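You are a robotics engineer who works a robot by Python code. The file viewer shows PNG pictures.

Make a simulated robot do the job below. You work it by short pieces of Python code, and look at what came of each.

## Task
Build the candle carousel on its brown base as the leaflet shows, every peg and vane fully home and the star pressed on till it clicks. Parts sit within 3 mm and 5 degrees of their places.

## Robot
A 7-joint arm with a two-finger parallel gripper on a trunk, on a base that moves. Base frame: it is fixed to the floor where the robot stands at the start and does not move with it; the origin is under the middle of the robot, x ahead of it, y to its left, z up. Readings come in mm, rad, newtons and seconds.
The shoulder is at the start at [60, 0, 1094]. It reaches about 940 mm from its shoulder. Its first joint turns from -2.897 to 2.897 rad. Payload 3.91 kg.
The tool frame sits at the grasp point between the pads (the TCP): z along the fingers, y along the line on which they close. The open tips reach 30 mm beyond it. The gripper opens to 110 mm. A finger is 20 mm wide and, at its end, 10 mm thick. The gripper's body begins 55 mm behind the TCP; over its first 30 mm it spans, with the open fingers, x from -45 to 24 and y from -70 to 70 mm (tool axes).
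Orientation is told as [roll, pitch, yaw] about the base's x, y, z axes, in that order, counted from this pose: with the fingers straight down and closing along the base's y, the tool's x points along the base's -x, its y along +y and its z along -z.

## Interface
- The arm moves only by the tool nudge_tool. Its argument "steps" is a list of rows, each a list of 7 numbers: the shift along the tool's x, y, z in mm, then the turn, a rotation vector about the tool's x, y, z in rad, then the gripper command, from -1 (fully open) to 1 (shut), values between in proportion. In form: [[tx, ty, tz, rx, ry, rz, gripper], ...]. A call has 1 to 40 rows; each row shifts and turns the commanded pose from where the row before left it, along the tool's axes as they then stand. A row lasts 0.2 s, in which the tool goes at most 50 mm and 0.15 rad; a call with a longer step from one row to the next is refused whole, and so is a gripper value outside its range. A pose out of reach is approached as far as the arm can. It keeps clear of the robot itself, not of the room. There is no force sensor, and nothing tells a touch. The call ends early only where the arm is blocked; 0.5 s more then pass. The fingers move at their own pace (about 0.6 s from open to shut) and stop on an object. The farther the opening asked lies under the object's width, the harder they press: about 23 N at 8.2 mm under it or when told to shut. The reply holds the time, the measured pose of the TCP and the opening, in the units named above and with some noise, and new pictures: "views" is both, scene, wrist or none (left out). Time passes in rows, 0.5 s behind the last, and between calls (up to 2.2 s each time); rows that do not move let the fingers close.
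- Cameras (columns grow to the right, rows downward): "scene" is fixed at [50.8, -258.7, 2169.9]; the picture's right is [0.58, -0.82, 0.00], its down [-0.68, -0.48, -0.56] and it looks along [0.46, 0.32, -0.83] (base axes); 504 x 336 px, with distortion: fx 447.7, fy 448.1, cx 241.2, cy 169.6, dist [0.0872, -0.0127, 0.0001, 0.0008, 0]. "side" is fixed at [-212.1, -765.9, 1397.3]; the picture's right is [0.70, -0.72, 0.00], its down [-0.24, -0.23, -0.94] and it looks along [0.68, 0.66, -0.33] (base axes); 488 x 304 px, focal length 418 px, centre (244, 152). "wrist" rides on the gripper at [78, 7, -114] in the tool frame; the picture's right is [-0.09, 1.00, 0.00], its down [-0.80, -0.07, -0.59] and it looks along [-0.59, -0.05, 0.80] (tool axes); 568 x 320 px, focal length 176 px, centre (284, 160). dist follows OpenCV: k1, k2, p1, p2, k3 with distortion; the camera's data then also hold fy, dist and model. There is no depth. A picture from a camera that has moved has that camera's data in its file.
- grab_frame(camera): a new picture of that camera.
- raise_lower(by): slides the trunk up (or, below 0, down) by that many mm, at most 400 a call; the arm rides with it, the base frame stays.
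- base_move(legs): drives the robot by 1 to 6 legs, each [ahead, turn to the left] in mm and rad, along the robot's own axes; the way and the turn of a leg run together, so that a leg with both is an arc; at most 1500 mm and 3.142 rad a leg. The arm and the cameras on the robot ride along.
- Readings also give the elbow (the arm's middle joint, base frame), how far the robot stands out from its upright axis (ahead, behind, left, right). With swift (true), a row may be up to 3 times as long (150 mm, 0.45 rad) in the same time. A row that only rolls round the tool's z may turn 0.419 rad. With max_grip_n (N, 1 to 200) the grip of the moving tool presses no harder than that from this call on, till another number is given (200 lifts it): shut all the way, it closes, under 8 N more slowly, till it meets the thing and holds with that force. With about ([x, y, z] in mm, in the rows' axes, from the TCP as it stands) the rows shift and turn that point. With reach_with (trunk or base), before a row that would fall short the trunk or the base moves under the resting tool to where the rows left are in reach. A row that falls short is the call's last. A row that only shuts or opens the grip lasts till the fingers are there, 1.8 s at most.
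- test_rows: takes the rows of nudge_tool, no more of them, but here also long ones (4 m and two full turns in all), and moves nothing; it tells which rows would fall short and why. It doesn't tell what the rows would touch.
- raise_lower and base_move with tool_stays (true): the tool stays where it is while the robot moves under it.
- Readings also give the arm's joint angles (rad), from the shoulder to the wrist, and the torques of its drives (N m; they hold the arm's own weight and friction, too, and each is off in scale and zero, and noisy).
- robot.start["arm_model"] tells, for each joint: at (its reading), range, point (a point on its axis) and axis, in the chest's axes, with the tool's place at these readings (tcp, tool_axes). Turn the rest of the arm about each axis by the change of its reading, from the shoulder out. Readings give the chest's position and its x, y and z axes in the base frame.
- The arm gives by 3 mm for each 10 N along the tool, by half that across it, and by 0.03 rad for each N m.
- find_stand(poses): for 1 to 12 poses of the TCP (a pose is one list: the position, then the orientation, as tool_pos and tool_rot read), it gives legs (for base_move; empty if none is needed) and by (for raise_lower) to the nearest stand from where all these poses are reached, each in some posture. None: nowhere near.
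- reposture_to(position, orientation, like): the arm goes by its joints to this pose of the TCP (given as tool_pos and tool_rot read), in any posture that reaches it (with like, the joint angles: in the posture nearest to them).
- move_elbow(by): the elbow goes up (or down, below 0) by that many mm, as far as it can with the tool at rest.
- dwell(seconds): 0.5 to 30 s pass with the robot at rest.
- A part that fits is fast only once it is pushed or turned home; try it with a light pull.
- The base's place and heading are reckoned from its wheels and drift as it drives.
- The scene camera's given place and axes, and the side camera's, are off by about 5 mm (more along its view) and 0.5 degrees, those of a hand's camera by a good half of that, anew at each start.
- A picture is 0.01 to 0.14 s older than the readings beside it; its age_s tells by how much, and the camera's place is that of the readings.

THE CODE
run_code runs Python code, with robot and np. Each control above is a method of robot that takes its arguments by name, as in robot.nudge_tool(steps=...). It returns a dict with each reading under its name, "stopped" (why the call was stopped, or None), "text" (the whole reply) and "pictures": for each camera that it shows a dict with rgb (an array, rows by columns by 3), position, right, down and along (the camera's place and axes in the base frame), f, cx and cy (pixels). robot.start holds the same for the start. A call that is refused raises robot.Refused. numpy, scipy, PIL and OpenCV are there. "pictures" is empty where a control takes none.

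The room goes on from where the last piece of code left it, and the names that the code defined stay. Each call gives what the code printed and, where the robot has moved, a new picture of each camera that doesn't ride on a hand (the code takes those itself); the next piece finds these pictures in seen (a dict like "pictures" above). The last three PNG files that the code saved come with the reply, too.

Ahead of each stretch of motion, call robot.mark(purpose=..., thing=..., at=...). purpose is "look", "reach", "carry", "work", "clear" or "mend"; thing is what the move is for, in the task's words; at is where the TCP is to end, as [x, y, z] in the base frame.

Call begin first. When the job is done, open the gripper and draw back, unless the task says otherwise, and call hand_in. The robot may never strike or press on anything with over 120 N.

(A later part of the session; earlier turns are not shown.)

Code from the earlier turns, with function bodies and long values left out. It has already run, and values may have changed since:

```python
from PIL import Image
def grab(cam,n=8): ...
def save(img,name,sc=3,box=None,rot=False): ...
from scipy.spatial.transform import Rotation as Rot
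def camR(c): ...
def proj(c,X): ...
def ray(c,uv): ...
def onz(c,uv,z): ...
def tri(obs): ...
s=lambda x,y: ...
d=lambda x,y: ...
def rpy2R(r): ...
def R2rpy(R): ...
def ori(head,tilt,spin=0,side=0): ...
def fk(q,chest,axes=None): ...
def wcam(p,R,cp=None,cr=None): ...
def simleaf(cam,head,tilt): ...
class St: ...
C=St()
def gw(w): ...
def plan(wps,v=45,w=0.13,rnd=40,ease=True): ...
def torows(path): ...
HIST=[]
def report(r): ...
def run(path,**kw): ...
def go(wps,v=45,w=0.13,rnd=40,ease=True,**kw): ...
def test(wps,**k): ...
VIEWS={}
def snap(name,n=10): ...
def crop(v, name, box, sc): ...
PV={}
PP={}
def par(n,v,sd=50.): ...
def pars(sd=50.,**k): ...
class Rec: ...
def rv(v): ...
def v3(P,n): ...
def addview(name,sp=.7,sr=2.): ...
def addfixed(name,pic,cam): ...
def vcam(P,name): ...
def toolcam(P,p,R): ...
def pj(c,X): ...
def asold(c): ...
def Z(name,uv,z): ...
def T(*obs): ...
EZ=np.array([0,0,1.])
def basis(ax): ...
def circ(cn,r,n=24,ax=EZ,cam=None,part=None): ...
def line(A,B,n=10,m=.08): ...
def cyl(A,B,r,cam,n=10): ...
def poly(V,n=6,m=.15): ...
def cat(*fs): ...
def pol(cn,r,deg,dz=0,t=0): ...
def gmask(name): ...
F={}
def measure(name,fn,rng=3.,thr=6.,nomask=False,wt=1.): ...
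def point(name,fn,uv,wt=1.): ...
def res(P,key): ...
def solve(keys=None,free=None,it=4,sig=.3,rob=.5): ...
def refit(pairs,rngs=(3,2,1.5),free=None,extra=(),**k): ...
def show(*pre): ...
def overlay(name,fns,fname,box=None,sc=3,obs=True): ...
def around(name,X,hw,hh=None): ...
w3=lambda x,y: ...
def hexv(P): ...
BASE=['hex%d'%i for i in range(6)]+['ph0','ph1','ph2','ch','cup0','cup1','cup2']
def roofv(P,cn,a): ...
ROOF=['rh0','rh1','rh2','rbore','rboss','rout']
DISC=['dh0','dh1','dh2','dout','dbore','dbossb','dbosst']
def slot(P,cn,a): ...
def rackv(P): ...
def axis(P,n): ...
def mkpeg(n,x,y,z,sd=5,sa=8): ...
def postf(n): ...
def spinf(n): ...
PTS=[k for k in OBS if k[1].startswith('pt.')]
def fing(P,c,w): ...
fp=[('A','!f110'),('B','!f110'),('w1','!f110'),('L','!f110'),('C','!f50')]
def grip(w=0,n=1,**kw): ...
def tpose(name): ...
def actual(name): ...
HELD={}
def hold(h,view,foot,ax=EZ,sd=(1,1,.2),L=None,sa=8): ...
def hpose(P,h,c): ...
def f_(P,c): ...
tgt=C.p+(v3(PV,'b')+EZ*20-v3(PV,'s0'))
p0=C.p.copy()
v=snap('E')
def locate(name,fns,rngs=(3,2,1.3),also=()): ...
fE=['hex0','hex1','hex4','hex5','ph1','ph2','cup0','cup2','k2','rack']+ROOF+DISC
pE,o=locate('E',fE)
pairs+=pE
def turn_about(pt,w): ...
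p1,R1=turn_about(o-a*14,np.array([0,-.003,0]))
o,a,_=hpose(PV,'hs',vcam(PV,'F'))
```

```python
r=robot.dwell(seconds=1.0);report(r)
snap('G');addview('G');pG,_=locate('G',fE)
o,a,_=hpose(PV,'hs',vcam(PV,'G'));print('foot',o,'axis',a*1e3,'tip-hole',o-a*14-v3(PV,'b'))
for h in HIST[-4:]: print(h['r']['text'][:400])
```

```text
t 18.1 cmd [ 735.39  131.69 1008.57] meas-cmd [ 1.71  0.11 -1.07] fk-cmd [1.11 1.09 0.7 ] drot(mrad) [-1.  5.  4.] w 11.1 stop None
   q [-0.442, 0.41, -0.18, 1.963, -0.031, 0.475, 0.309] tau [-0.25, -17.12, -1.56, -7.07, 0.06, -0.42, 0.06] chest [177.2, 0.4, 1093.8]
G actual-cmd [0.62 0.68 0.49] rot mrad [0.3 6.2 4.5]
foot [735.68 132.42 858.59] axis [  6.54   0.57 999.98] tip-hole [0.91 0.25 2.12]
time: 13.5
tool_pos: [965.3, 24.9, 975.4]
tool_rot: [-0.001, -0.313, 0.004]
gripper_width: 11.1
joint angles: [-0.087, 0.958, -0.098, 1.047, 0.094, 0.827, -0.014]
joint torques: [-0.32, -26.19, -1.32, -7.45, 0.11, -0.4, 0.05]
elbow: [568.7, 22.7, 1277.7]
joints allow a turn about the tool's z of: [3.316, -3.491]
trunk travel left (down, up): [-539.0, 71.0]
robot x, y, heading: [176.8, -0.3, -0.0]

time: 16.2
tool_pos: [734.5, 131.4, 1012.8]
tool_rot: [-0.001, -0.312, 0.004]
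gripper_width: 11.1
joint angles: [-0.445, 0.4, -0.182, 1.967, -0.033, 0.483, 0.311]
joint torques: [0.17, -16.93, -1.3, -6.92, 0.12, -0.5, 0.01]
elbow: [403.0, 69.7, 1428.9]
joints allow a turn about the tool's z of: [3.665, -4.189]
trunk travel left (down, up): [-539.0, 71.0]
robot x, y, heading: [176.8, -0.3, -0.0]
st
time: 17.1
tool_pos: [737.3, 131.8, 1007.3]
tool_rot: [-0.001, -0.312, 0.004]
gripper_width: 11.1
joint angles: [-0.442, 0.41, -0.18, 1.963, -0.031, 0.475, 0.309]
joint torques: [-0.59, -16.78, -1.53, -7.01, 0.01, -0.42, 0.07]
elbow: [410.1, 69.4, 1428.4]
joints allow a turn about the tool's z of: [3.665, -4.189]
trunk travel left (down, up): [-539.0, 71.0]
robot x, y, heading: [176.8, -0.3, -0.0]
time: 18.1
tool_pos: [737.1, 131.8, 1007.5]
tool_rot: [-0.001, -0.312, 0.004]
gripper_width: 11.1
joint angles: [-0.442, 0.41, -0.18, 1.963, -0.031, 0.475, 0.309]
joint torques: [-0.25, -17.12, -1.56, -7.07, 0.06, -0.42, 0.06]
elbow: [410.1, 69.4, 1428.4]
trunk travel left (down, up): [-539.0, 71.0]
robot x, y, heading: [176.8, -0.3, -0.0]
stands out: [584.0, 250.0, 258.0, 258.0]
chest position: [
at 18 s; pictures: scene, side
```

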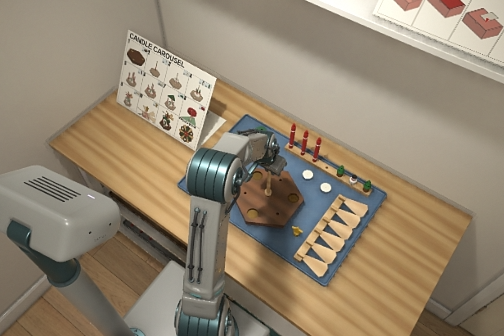

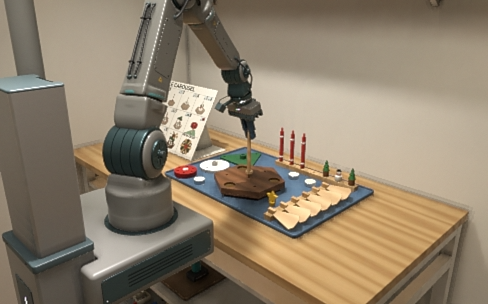

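```python
p0=C.p.copy()
r=run([(p0+np.array(d_),C.R,C.g) for d_ in [(-.8,-.25,-.5),(-.8,-.25,-1.8),(-.8,-.25,-3.2),(-.8,-.25,-4.6)]])
snap('H');addview('H',1.2,3);pH,_=locate('H',fE)
hold('hs2','D',v3(PV,'s0'),axis(PV,'s0'),L=145,sa=2)
def spf(h):
    def f_(P,c):
        o,a,_=hpose(P,h,c);return cat(cyl(o+a*25,o+a*105,P['sR'],c,16),circ(o+a*P['sCh'],P['sCR'],18,a,c,(-130,130)),circ(o,P['sCR'],10,a,c,(-50,50)))
    F[h]=f_
spf('hs2');print(refit([('H','hs2')],(2,1.3),free=lambda n:n.startswith('hs2')));show('hs2')
o,a,_=hpose(PV,'hs2',vcam(PV,'H'));print('foot',o,'axis',a*1e3,'tip-hole',o-a*14-v3(PV,'b'))
```

```text
t 19.1 cmd [ 734.59  131.44 1003.97] meas-cmd [ 0.81 -1.04  0.33] fk-cmd [0.91 1.42 1.62] drot(mrad) [-1.  5.  4.] w 11.1 stop None
   q [-0.443, 0.414, -0.18, 1.97, -0.031, 0.464, 0.311] tau [0.11, -17.06, -1.36, -7.38, 0.13, -0.34, 0.0] chest [177.4, 0.4, 1093.8]
H actual-cmd [0.35 0.91 1.15] rot mrad [-0.3  6.2  4.6]
(55, 0.111)
hs2x=0.13(0.13) hs2y=0.35(0.10) hs2z=0.03(0.20) hs2a=-0.03(1.98) hs2b=0.81(1.00) hs2c=0.00(2.00)
foot [734.66 132.41 854.6 ] axis [  6.38   0.93 999.98] tip-hole [-0.11  0.24 -1.87]
at 19 s; pictures: scene, side
```

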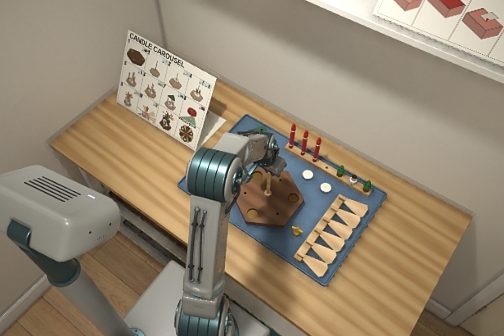

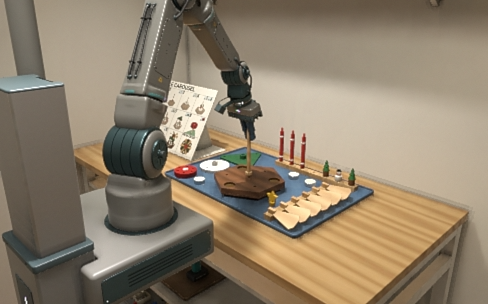

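```python
def step(ds,**kw):
    p0=C.p.copy();return run([(p0+np.array(d_,float),C.R,C.g) for d_ in ds],**kw)
r=step([(0,-.1,-2),(0,-.1,-4)])
snap('I');addview('I',1.2,3);pI,_=locate('I',fE)
print(refit([('I','hs2')],(2,1.3),free=lambda n:n.startswith('hs2')));show('hs2')
o,a,_=hpose(PV,'hs2',vcam(PV,'I'));print('foot',o,'axis',a*1e3,'foot-hole',o-v3(PV,'b'))
```

```text
t 19.9 cmd [734.59 131.34 999.97] meas-cmd [ 0.21 -1.94  1.23] fk-cmd [0.27 0.77 1.61] drot(mrad) [2. 2. 4.] w 11.1 stop None
   q [-0.44, 0.419, -0.178, 1.977, -0.03, 0.449, 0.309] tau [-0.25, -16.65, -1.42, -7.5, 0.09, -0.79, 0.09] chest [177.1, 0.3, 1093.8]
I actual-cmd [-0.15  0.6   1.44] rot mrad [2.5 3.1 4.3]
(54, 0.149)
hs2x=0.15(0.14) hs2y=0.29(0.10) hs2z=0.03(0.20) hs2a=-0.12(1.98) hs2b=0.56(1.01) hs2c=0.00(2.00)
foot [734.64 132.37 850.9 ] axis [  3.02  -1.75 999.99] foot-hole [-0.04  0.21  8.43]
at 20 s; pictures: scene, side
```

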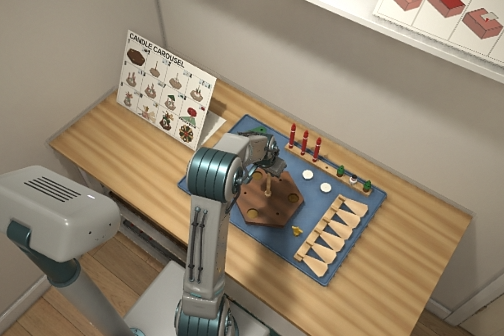

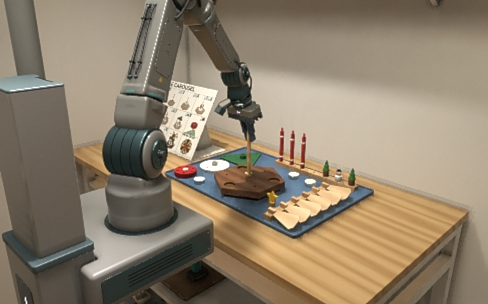

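```python
robot.mark(purpose='work',thing='press the spindle home',at=list(C.p-EZ*11.5))
r=step([(0,0,-3),(0,0,-6),(0,0,-9),(0,0,-11.5)])
snap('J');addview('J',1.2,3);pJ,_=locate('J',fE)
PP['hs2z']=(0,1)
print(refit([('J','hs2')],(2,1.3),free=lambda n:n.startswith('hs2')));show('hs2')
o,a,_=hpose(PV,'hs2',vcam(PV,'J'));print('foot',o,'axis',a*1e3,'foot-hole',o-v3(PV,'b'))
overlay('J',['hs2']+fE,'a.png',(130,170,440,320),5.5);
```

```text
t 20.9 cmd [734.59 131.34 988.47] meas-cmd [-0.59 -0.74  4.63] fk-cmd [-0.32 -1.39  4.9 ] drot(mrad) [3. 2. 2.] w 11.1 stop None
   q [-0.436, 0.435, -0.175, 1.984, -0.026, 0.424, 0.307] tau [0.43, -11.47, -1.07, -4.23, 0.21, -0.16, 0.0] chest [176.1, -1.6, 1094.6]
J actual-cmd [-0.1   0.31  5.45] rot mrad [3.8 0.9 4.3]
(57, 0.167)
hs2x=-0.39(0.36) hs2y=0.24(0.10) hs2z=0.51(0.81) hs2a=-0.24(1.98) hs2b=-0.14(1.01) hs2c=-0.00(2.00)
foot [734.48 132.21 843.89] axis [  4.49  -3.33 999.98] foot-hole [-0.2   0.06  1.42]
at 21 s; pictures: scene, side, a.png
```

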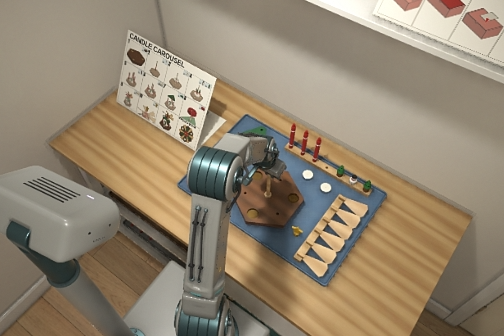

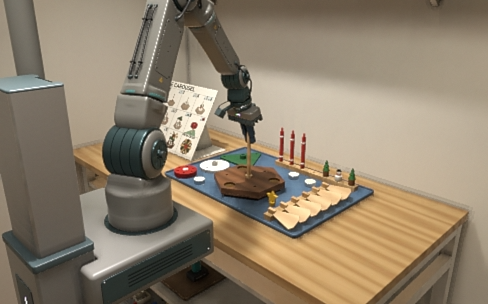

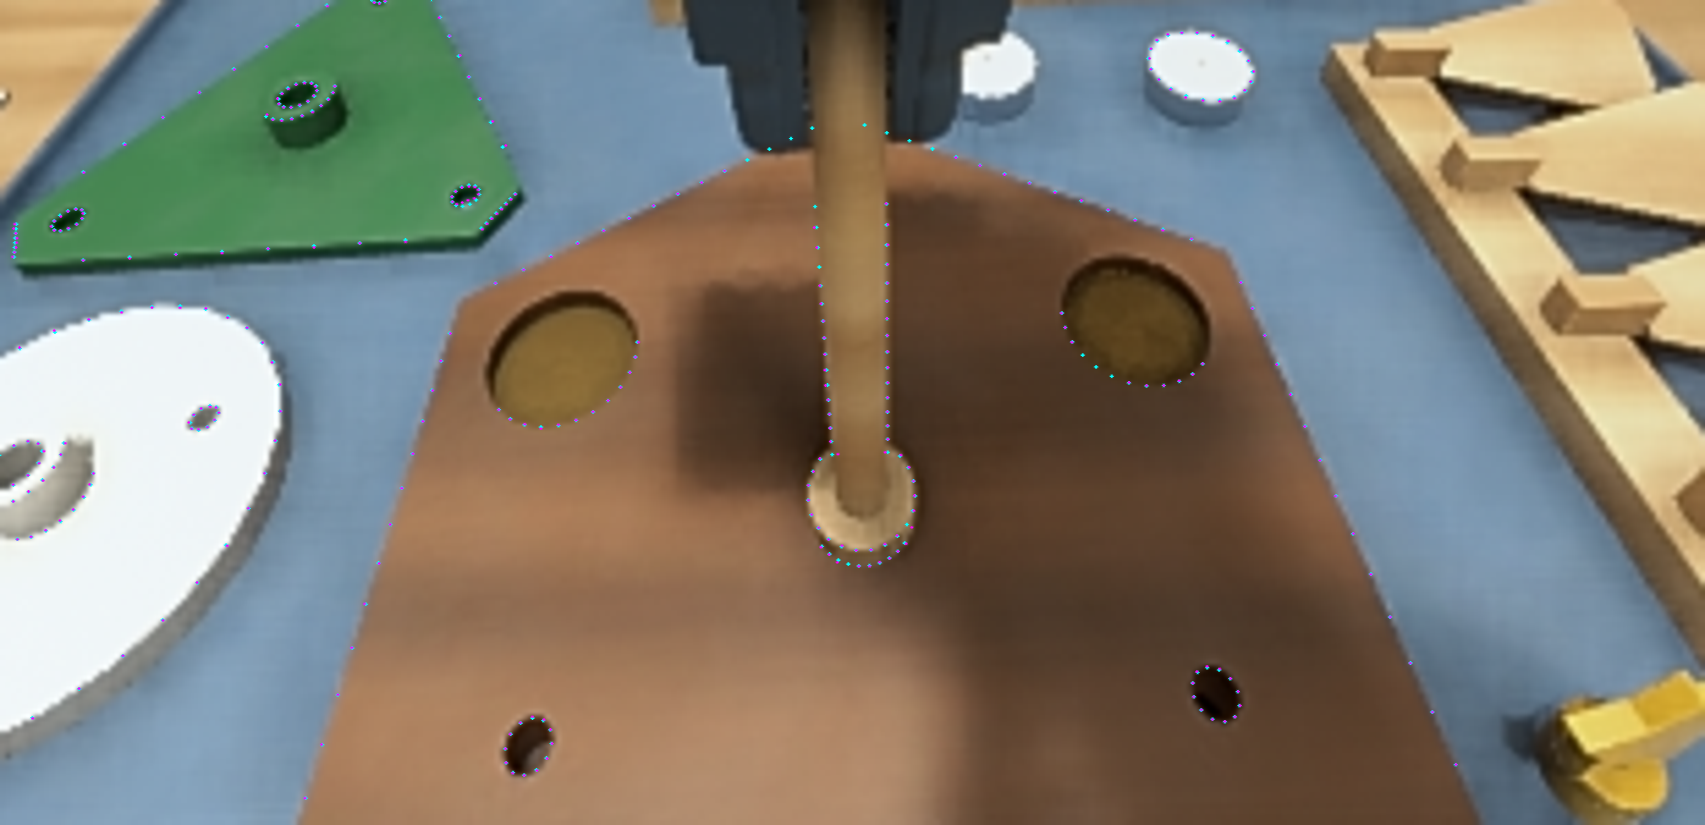

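```python
def chk(name,fns,h=None,ref=None,sp=1.5,sr=3):
    snap(name);addview(name,sp,sr);pr,o_=locate(name,fns)
    if h:
        refit([(name,h)],(2,1.3),free=lambda n:n.startswith(h) and len(n)==len(h)+1);show(h)
        o,a,_=hpose(PV,h,vcam(PV,name));print('foot',o,'axis',a*1e3,'foot-ref',o-ref);return o,a
PP['hs2z']=(0,.3)
r=step([(0,0,-1.5),(0,0,-3)])
chk('K',fE,'hs2',v3(PV,'b'))
robot.mark(purpose='work',thing='light pull on the spindle',at=list(C.p+EZ*9))
r=step([(0,0,4),(0,0,7.5),(0,0,9)])
chk('M',fE,'hs2',v3(PV,'b'));
```

```text
t 21.5 cmd [734.59 131.34 985.47] meas-cmd [-0.59 -0.74  7.63] fk-cmd [-0.62 -1.59  7.8 ] drot(mrad) [3. 0. 2.] w 11.1 stop None
   q [-0.436, 0.435, -0.175, 1.984, -0.026, 0.424, 0.307] tau [-0.7, -8.4, -0.95, -1.49, 0.18, 0.07, 0.14] chest [175.8, -1.8, 1094.5]
K actual-cmd [-0.13  0.3   8.44] rot mrad [3.9 0.1 4.7]
hs2x=-0.26(0.17) hs2y=0.19(0.10) hs2z=0.07(0.29) hs2a=-0.30(1.98) hs2b=-0.36(1.04) hs2c=-0.00(2.00)
foot [734.69 132.17 843.44] axis [  2.74  -3.34 999.99] foot-ref [0.01 0.01 0.97]
t 22.6 cmd [734.59 131.34 994.47] meas-cmd [ 1.11 -0.14 -0.17] fk-cmd [ 0.88 -1.1   0.79] drot(mrad) [3. 2. 2.] w 11.1 stop None
   q [-0.436, 0.429, -0.176, 1.984, -0.028, 0.429, 0.307] tau [-0.75, -17.46, -1.78, -7.25, 0.0, -0.4, 0.08] chest [177.5, -0.6, 1093.7]
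M actual-cmd [0.17 0.44 0.73] rot mrad [4.3 1.  4.5]
hs2x=-0.43(0.17) hs2y=0.17(0.10) hs2z=0.08(0.29) hs2a=-0.37(1.98) hs2b=-0.29(1.04) hs2c=-0.00(2.00)
foot [734.7  132.36 844.74] axis [  4.74  -3.58 999.98] foot-ref [0.01 0.2  2.27]
at 23 s; pictures: scene, side
```

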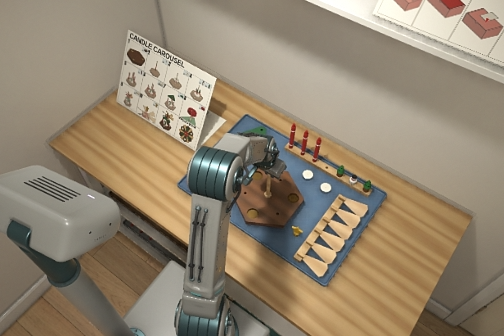

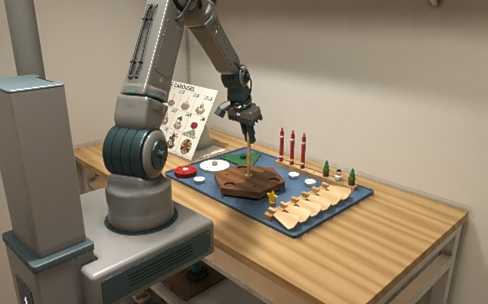

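```python
r=step([(0,0,2)])
chk('N',fE,'hs2',v3(PV,'b'))
for nm in ('K','N'):
    for fs in (['hex0','hex1','hex4','hex5','ph1','ph2','cup0','cup2'],['k2','rack']+ROOF+DISC):
        locate(nm,fs,(1.5,))
    locate(nm,fE,(1.5,))
a_=overlay('K',[],None,around('K',v3(PV,'b'),25),14);b_=overlay('N',[],None,around('N',v3(PV,'b'),25),14)
Image.fromarray(np.hstack([a_,b_])).save('a.png')
```

```text
t 23.0 cmd [734.59 131.34 996.47] meas-cmd [-0.39 -0.64  0.13] fk-cmd [ 0.16 -0.14  1.28] drot(mrad) [3. 2. 2.] w 11.1 stop None
   q [-0.438, 0.424, -0.176, 1.983, -0.028, 0.435, 0.309] tau [-0.6, -17.61, -1.45, -6.89, 0.04, -0.61, 0.1] chest [177.3, -0.6, 1093.7]
N actual-cmd [-0.02  0.54  1.25] rot mrad [3.7 0.4 4.5]
hs2x=-0.42(0.16) hs2y=0.21(0.10) hs2z=0.07(0.29) hs2a=-0.32(1.98) hs2b=-0.51(1.04) hs2c=-0.00(2.00)
foot [734.61 132.4  847.25] axis [  4.07  -3.36 999.99] foot-ref [-0.07  0.24  4.78]
K actual-cmd [-0.2   0.47  8.45] rot mrad [ 3.  -0.2  4.1]
K actual-cmd [0.14 0.08 8.49] rot mrad [4.3 0.9 5.5]
K actual-cmd [-0.13  0.28  8.43] rot mrad [4.  0.1 4.7]
N actual-cmd [-0.05  0.67  1.32] rot mrad [2.9 0.4 3.6]
N actual-cmd [-0.07  0.54  1.07] rot mrad [ 3.9 -0.2  4.6]
N actual-cmd [-0.02  0.54  1.25] rot mrad [3.7 0.4 4.5]
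at 23 s; pictures: scene, side, a.png
```

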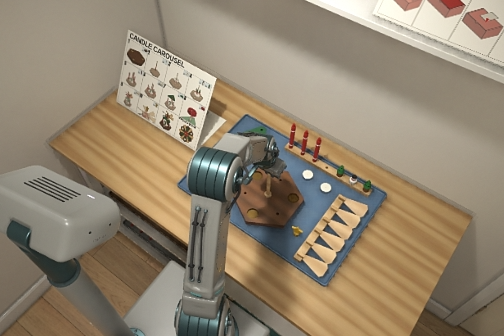

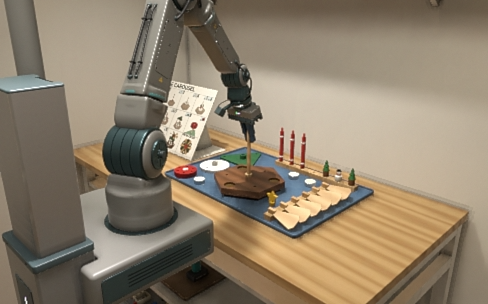

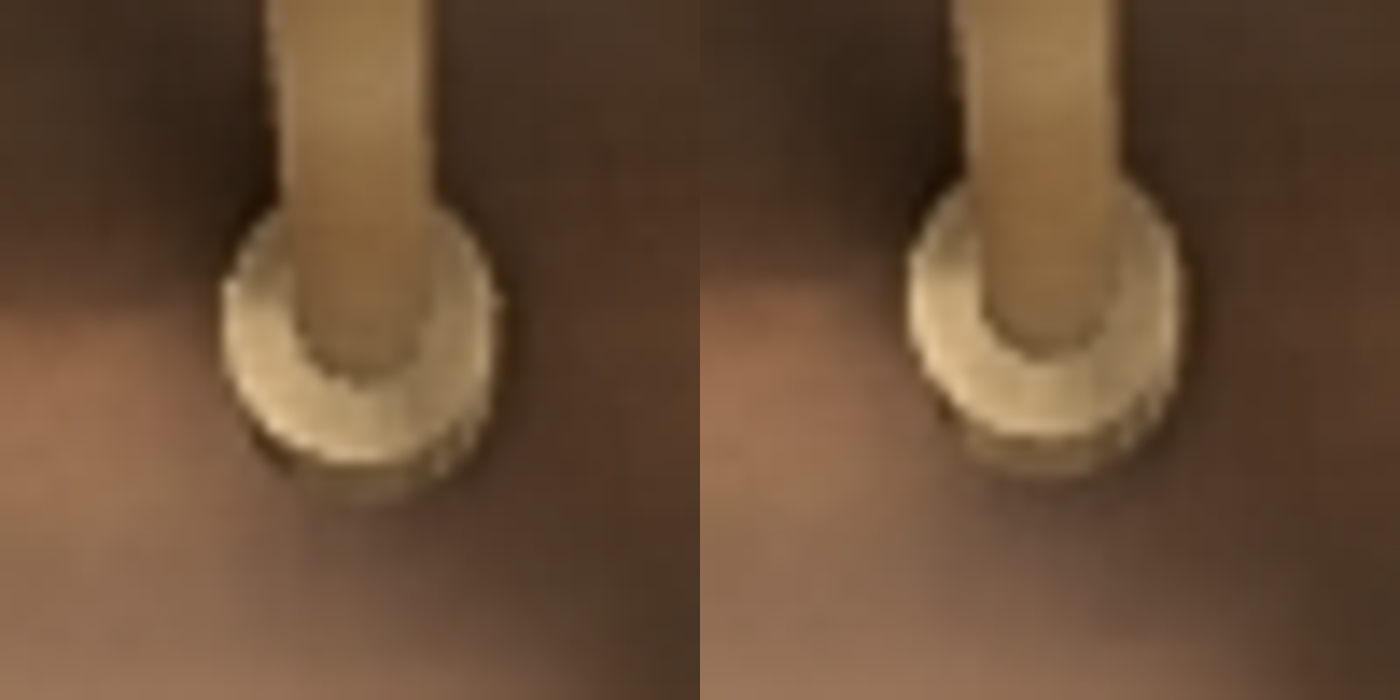

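```python
robot.mark(purpose='work',thing='press the spindle home',at=[734.6,131.3,981.5])
r=step([(0,0,-4),(0,0,-8),(0,0,-12),(0,0,-15)])
chk('O',fE,'hs2',v3(PV,'b'));print(tpose('O')[0],tpose('K')[0])
```

```text
t 24.2 cmd [734.59 131.34 981.47] meas-cmd [ 0.51 -0.64  9.83] fk-cmd [-0.16 -0.6   9.3 ] drot(mrad) [ 4. -6.  3.] w 11.2 stop None
   q [-0.44, 0.438, -0.178, 1.988, -0.03, 0.41, 0.312] tau [-0.55, -5.5, -0.63, -0.08, 0.28, 0.51, 0.1] chest [175.6, -1.2, 1093.8]
O actual-cmd [ 0.49  0.7  10.68] rot mrad [ 3.9 -7.9  4.3]
hs2x=-1.43(0.17) hs2y=-0.15(0.11) hs2z=0.10(0.29) hs2a=-0.80(1.98) hs2b=-2.13(1.08) hs2c=-0.02(2.00)
foot [735.35 132.25 841.7 ] axis [  2.33  -2.83 999.99] foot-ref [ 0.67  0.09 -0.77]
[735.08 132.04 992.15] [734.45 131.62 993.9 ]
at 24 s; pictures: scene, side
```

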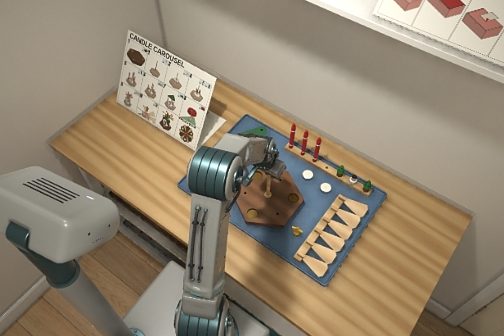

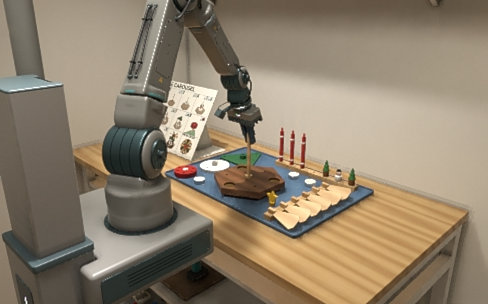

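```python
ims=[overlay(n,[],None,(268,135,300,175),14) for n in ('D','K','O')]
ims2=[overlay(n,[],None,(270,240,302,280),14) for n in ('D','K','O')]
Image.fromarray(np.clip(np.vstack([np.hstack(ims).astype(float)**.7*7,np.hstack(ims2)]),0,255).astype(np.uint8)).save('a.png')
for n in 'DKO': print(VIEWS[n]['im'][148:164,283].sum(1).round())
PP['hs2z']=(0,3);PP['hs2x']=(0,3)
for n in 'KO':
    mkpeg('s1',*v3(PV,'b'),sd=.15);PP['s1z']=(843,5);fs=spinf('s1')
    F['s1']=lambda P,c:cyl(v3(P,'s1')+axis(P,'s1')*25,v3(P,'s1')+axis(P,'s1')*105,P['sR'],c,20)
    refit([(n,f) for f in ['s1','s1col']],(2,1.3),free=lambda k:k.startswith('s1'));show('s1')
```

```text
[ 34.  34.  31.  33.  34.  35.  35.  32.  27.  53.  96.  96. 107. 110. 118. 132.]
[23. 22. 22. 20. 21. 19. 19. 17. 12. 11. 36. 43. 48. 46. 57. 66.]
[25. 23. 26. 25. 25. 24. 18. 38. 38. 38. 37. 42. 52. 56. 63. 67.]
s1x=734.64(0.15) s1y=132.15(0.09) s1z=844.02(0.50) s1a=-6.39(6.91) s1b=-2.53(1.58)
s1x=734.61(0.15) s1y=132.24(0.09) s1z=843.81(0.49) s1a=-10.26(6.94) s1b=-1.57(1.59)
at 24 s; pictures: a.png
```

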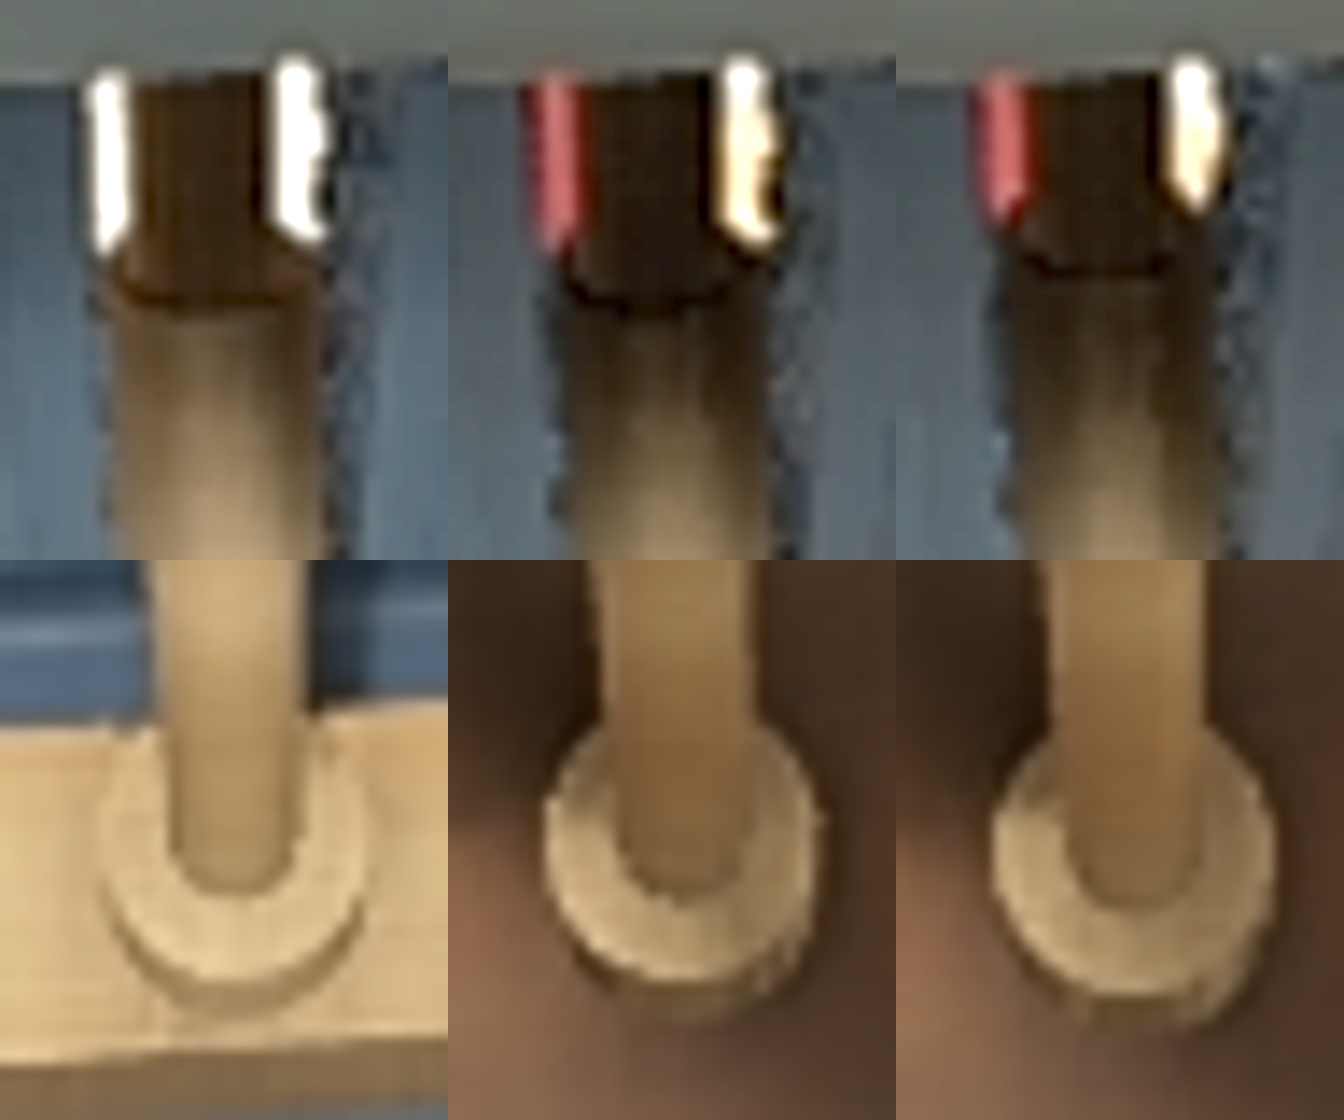

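```python
print(v3(PV,'d'),PV['dbh'])
TH=43;Rd=ori(-28,TH)
def tcp_for(world,tool,R): return np.array(world,float)-R@np.array(tool,float)
pd_=tcp_for(v3(PV,'d')+EZ*1.5,(10,0,30),Rd);print(pd_)
pre=pd_+EZ*24-Rd[:,2]*15
robot.mark(purpose='clear',thing='spindle',at=[675,135,990])
p0=C.p.copy()
path=[(p0+EZ*5,C.R,1.),(p0+EZ*9.5,C.R,1.),(p0+EZ*9.5,C.R,gw(42))]
r=run(path+[(p0+EZ*9.5,C.R,gw(42))])
robot.mark(purpose='reach',thing='white disc',at=list(pd_))
test([((680,133,990),),((690,290,975),ori(-22,36),48),(pre,Rd),(pd_,)])
r=go([((672,133,990),),((690,290,975),ori(-22,36),48)],v=[30,45],rnd=25)
v=snap('P');addview('P');crop(v,'a.png',(0,100,568,320),3)
```

```text
[770.02 343.97 818.67] 15.68004237617668
[758.42 350.14 848.93]
t 25.2 cmd [734.59 131.34 990.97] meas-cmd [ 0.01 -0.24  0.43] fk-cmd [ 0.38 -0.39  1.7 ] drot(mrad) [-4. -1.  4.] w 41.9 stop None
   q [-0.445, 0.436, -0.182, 1.986, -0.035, 0.424, 0.318] tau [0.05, -16.85, -1.4, -6.9, 0.13, -0.41, -0.01] chest [177.7, -0.6, 1094.7]
every row is in reach
t 27.1 cmd [690. 290. 975.] meas-cmd [1.1 0.5 1.4] fk-cmd [0.92 0.85 1.92] drot(mrad) [-1.  4.  0.] w 47.7 stop None
   q [-1.384, 0.723, -0.803, 1.916, -0.188, 0.419, 1.337] tau [0.07, -18.69, -6.1, -5.38, -0.2, -0.36, -0.01] chest [177.9, -0.5, 1094.8]
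at 27 s; pictures: scene, side, a.png
```

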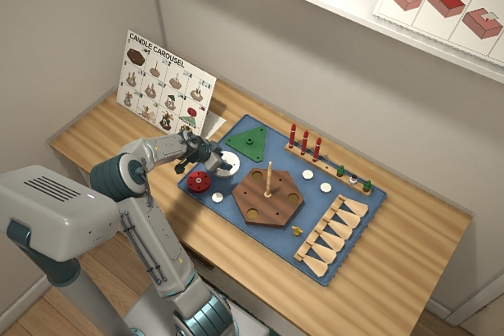

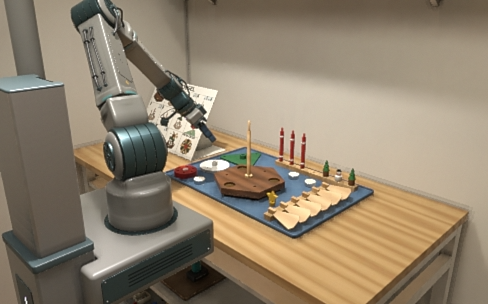

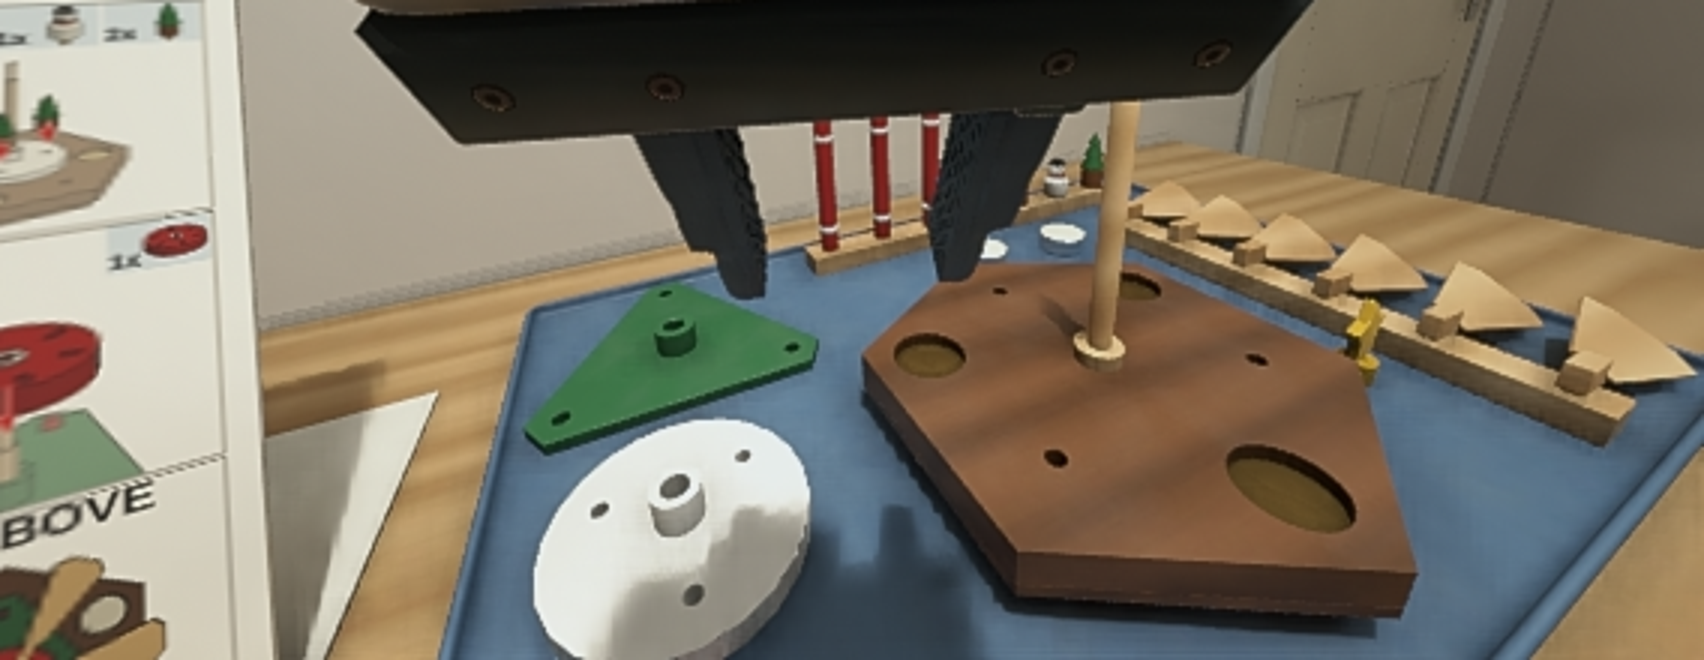

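```python
print(r['elbow'])
fP=BASE[:6]+['ph0','ph1','ph2','cup0','cup1']+ROOF+DISC+['k2','q0','q1','q0bot','q1bot']
addview('P',1,3)
pP,o_=locate('P',fP);print(o_)
mkpeg('s1',734.7,132.2,843.3,sd=1,sa=20)
F['s1']=lambda P,c:cyl(v3(P,'s1')+axis(P,'s1')*25,v3(P,'s1')+axis(P,'s1')*155,P['sR'],c,24)
addfixed('S2',grab('scene',10),'scene');addfixed('D2',grab('side',10),'side')
pS=[('P',f) for f in ('s1','s1col','s1colb')]+[('S2','s1'),('D2','s1')]
print(refit(pS,(2,1.3),free=lambda k:k.startswith('s1')))
pairs+=pP+pS
print(refit(pairs+fp,(1.2,),extra=PTS));actual('P')
show('he','b','s1','sR','sC','d','r','m')
# shoulder height of the spindle from the in-hand picture
c=vcam(PV,'D')
for L in (160,162,164,166,168,170): print(L,pj(c,v3(PV,'s0')+axis(PV,'s0')*L+np.array([-6,0,0])))
overlay('P',fP+['s1','s1col','s1colb'],'a.png',(160,130,490,320),5);
```

```text
[313.2, 261.6, 1362.6]
P actual-cmd [0.26 2.1  1.06] rot mrad [-0.5  3.5 -0.1]
(425, 0.161)
(149, 0.284)
(3568, 0.163)
P actual-cmd [0.29 2.   1.03] rot mrad [-0.6  3.6  0.1]
he.px=-4.13(0.18) he.rx=-3.30(0.99) he.py=-0.19(0.16) he.ry=5.93(0.96) he.pz=2.57(0.48) he.rz=-1.85(0.49)
bx=734.71(0.34) by=132.03(0.29) bz=842.41(0.54) ba=-1.84(0.06) bR=125.07(0.18) bpr=78.11(0.12) bhr=4.42(0.04) bcr=4.36(0.14) bcd=88.14(0.14) bcup=19.42(0.06)
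s1x=734.32(0.42) s1y=132.78(0.46) s1z=843.33(0.59) s1a=-1.30(3.30) s1b=0.22(4.10)
sR=5.91(0.04) sR2=3.60(0.00)
sCR=12.06(0.10) sCh=7.67(0.29)
dx=770.07(0.42) dy=343.84(0.43) dz=818.60(0.57) da=178.23(0.11) dR=55.95(0.09) dhd=37.05(0.08) dhr=3.52(0.04) dbh=15.66(0.12) dbi=6.05(0.08) dbr=10.69(0.09)
rx=904.63(0.51) ry=324.54(0.43) rz=814.67(0.59) ra=-1.85(0.08) rhr=4.61(0.06) rbh=15.81(0.13) rbr=12.64(0.12) rbi=6.51(0.07) rR=93.22(0.16) rw=11.55(0.10)
mz=807.36(0.66)
160 [[283.52 162.82]]
162 [[283.44 160.51]]
164 [[283.35 158.16]]
166 [[283.26 155.76]]
168 [[283.17 153.32]]
170 [[283.08 150.82]]
at 27 s; pictures: a.png
```

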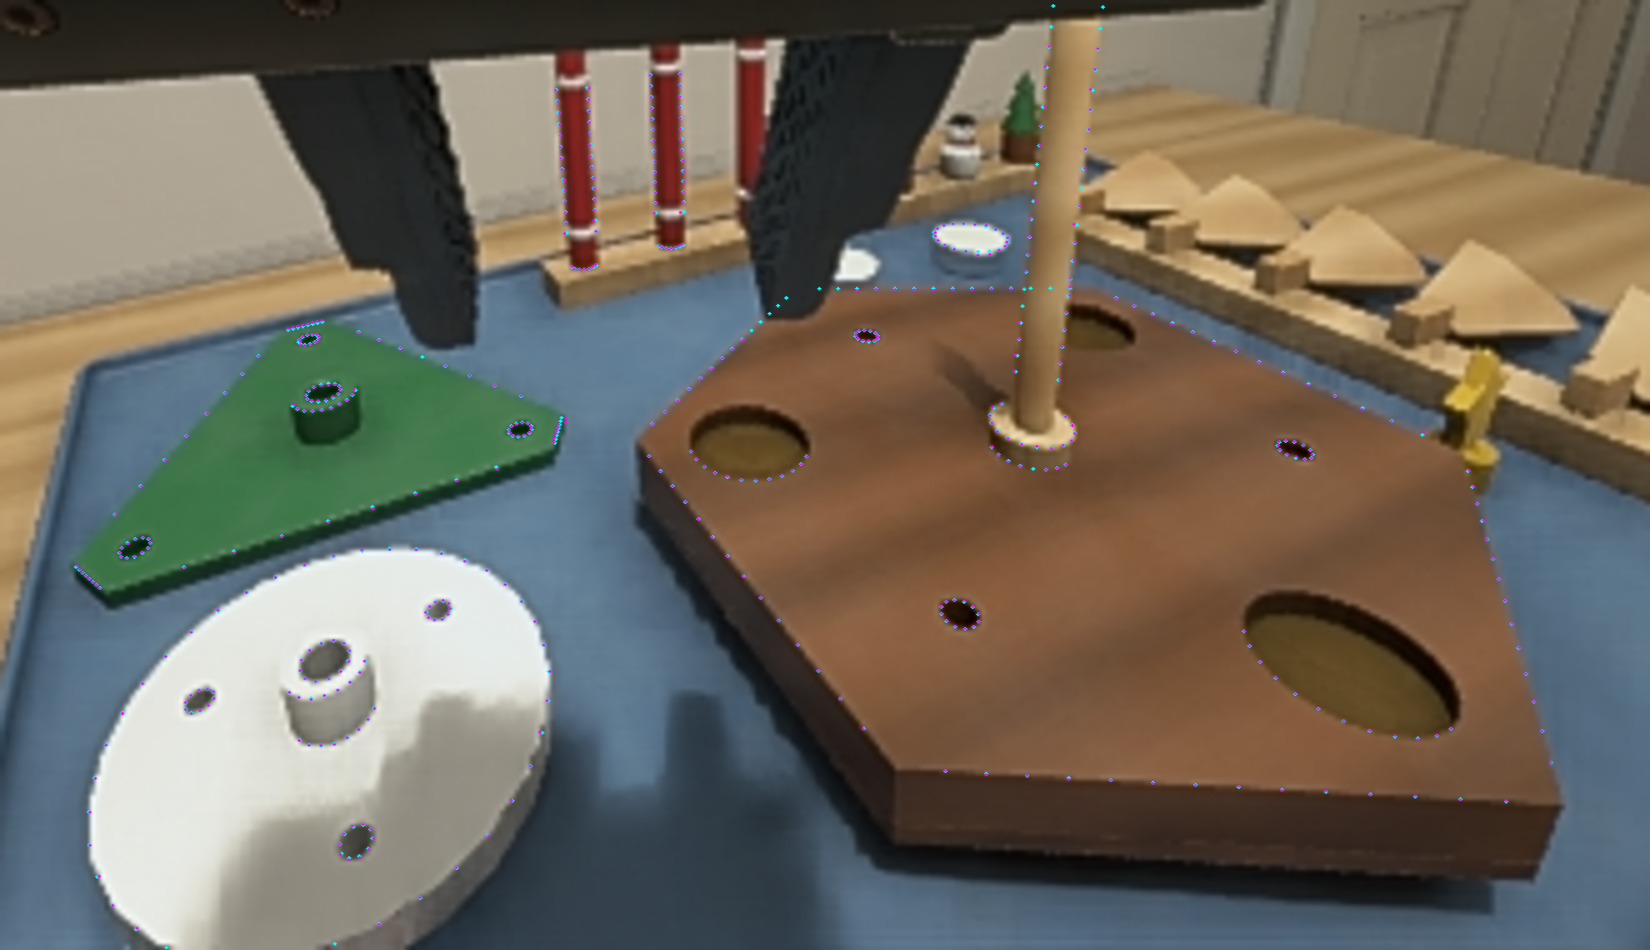

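```python
pd_=tcp_for(v3(PV,'d')+np.array([0,-1,.9]),(10,0,30),Rd)
pre=pd_+EZ*24-Rd[:,2]*15
robot.mark(purpose='reach',thing='white disc',at=list(pd_))
path=plan([(pre,Rd,44),(pd_,)],v=[40,13],rnd=12)
path+=[(pd_,Rd,gw(44)),(pd_,Rd,1.0)]
r=run(path);print(r['elbow'])
v=snap('Q');addview('Q',1,3);crop(v,'a.png',(0,100,568,320),3)
```

```text
t 29.6 cmd [758.47 349.01 848.26] meas-cmd [0.53 0.69 1.34] fk-cmd [0.92 0.55 2.01] drot(mrad) [-0. -0. -0.] w 20.1 stop None
   q [-1.295, 1.196, -0.777, 1.511, -0.079, 0.475, 1.539] tau [0.11, -23.31, -7.97, -4.3, -0.19, -0.17, 0.04] chest [177.6, -0.6, 1094.8]
[360.2, 341.2, 1208.4]
at 30 s; pictures: scene, side, a.png
```

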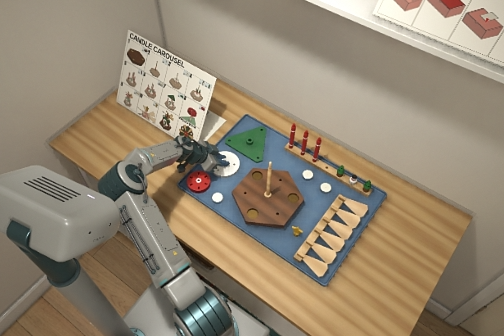

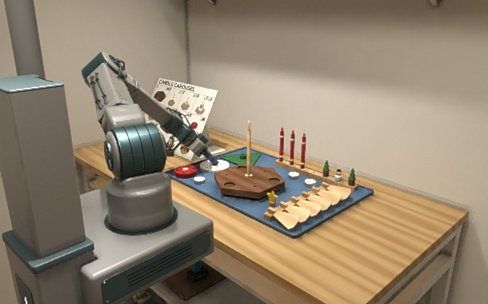

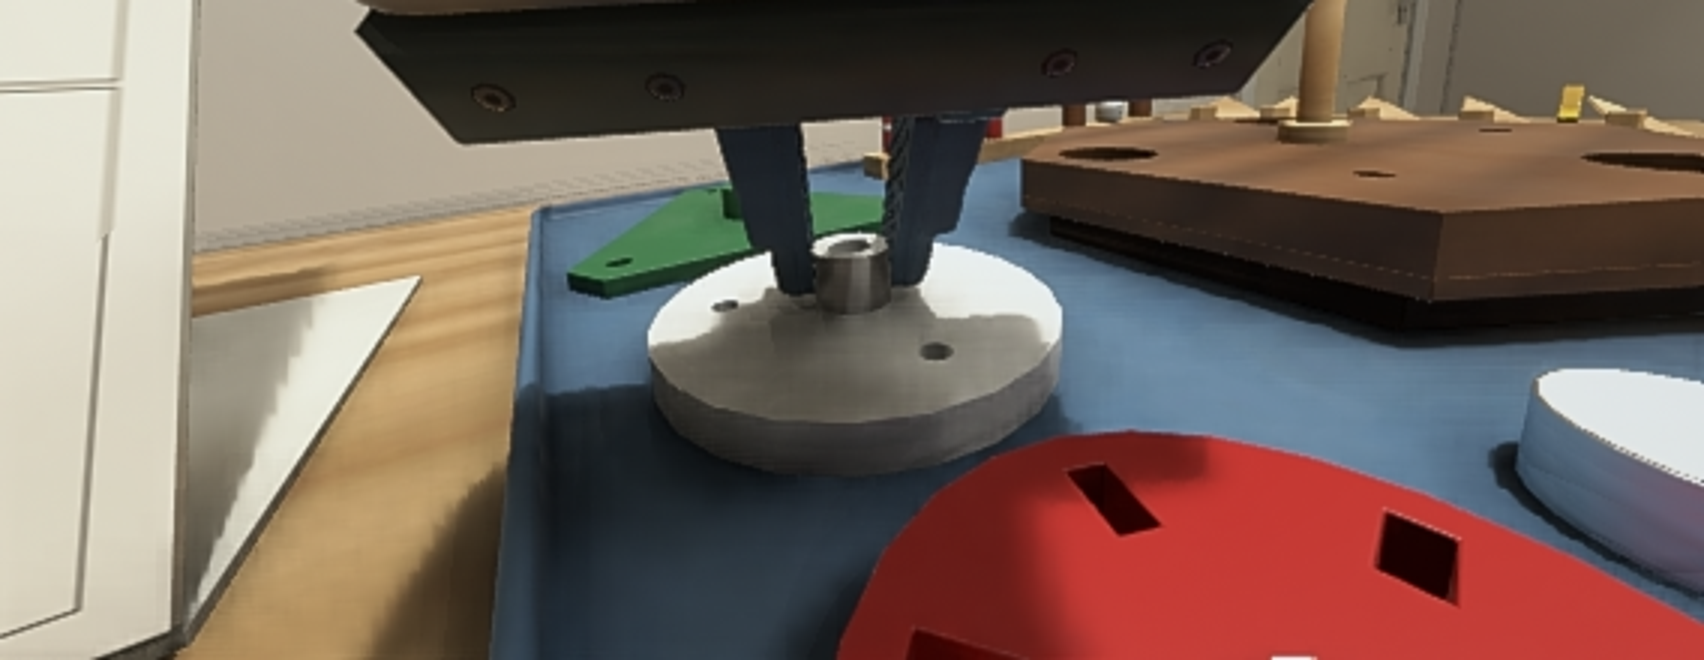

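```python
F['uslot2']=lambda P,c:cat(*[slot(P,v3(P,'u'),P['ua']+60*i) for i in range(6)])
fQ=['hex0','hex1','hex2','ph1','cup0','cup1','rh1','uout','uslots','k0','s1','s1col','s1colb']
pQ,o_=locate('Q',fQ,(4,3,2,1.3));print(o_)
par('dT',10.5,1)
def discf(o,Q,a0,P,c):
    a=Q@EZ
    fs=[circ(o,P['dR'],48,a),circ(o-a*P['dT'],P['dR'],16,a,c,(-55,55)),circ(o+a*P['dbh'],P['dbi'],14,a),circ(o+a*P['dbh'],P['dbr'],8,a,c,(-70,70)),circ(o,P['dbr'],8,a,c,(-60,60))]
    fs+=[circ(o+Q@pol(np.zeros(3),P['dhd'],a0+120*i),P['dhr'],12,a) for i in range(3)]
    return cat(*fs)
hold('hd','Q',v3(PV,'d'),sd=(2,2,.3),sa=10);PP['hdc']=(0,60)
def f_(P,c):
    o,a,Q=hpose(P,'hd',c);return discf(o,Q,P['da'],P,c)
F['hd']=f_
print(refit([('Q','hd')],(3,2,1.3),free=lambda n:n.startswith('hd') or n=='dT'));show('hd','dT')
pairs+=pQ
print(refit(pairs+fp,(1.3,),extra=PTS));actual('Q')
hold('hd','Q',v3(PV,'d'),sd=(2,2,.3),sa=10);PP['hdc']=(0,60)
print(refit([('Q','hd')],(3,2,1.3),free=lambda n:n.startswith('hd') or n in('dT','dbi','dhr')));show('hd','d','u','s1','b','he')
overlay('Q',fQ+['hd'],'a.png',(180,125,568,320),4.5);overlay('Q',['hd'],'b.png',(210,165,360,265),10);
```

```text
Q actual-cmd [0.1  1.21 0.89] rot mrad [-0.3  0.2 -0.5]
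(156, 0.251)
(102, 0.237)
hdx=0.28(0.14) hdy=0.12(0.09) hdz=-0.22(0.07) hda=-3.80(1.67) hdb=-0.11(1.53) hdc=4.15(3.61)
dT=11.41(0.10)
(3734, 0.165)
Q actual-cmd [0.12 1.3  1.01] rot mrad [0.  0.6 0.2]
(102, 0.198)
hdx=0.25(0.14) hdy=0.27(0.09) hdz=-0.19(0.07) hda=-3.58(1.67) hdb=-0.42(1.53) hdc=5.25(3.50)
dx=769.98(0.40) dy=343.86(0.39) dz=818.79(0.52) da=178.22(0.11) dR=55.94(0.09) dhd=37.05(0.08) dhr=3.68(0.07) dbh=15.67(0.12) dbi=5.73(0.15) dbr=10.68(0.09) dT=11.40(0.10)
ux=652.61(0.41) uy=372.32(0.45) uz=826.71(0.51) uR=41.72(0.08) uw=9.31(0.13) ui=3.70(0.13) us0=24.74(0.07) us1=35.31(0.08) usw=2.80(0.03) ua=-21.13(0.10)
s1x=734.70(0.37) s1y=132.21(0.37) s1z=842.94(0.50) s1a=-4.03(2.64) s1b=4.96(3.41)
bx=734.60(0.33) by=132.08(0.28) bz=842.65(0.49) ba=-1.84(0.06) bR=125.06(0.17) bpr=78.09(0.11) bhr=4.44(0.04) bcr=4.36(0.14) bcd=88.12(0.13) bcup=19.41(0.06)
he.px=-4.16(0.17) he.rx=-3.68(0.93) he.py=-0.16(0.16) he.ry=6.12(0.93) he.pz=2.39(0.47) he.rz=-1.86(0.48)
at 30 s; pictures: a.png, b.png
```

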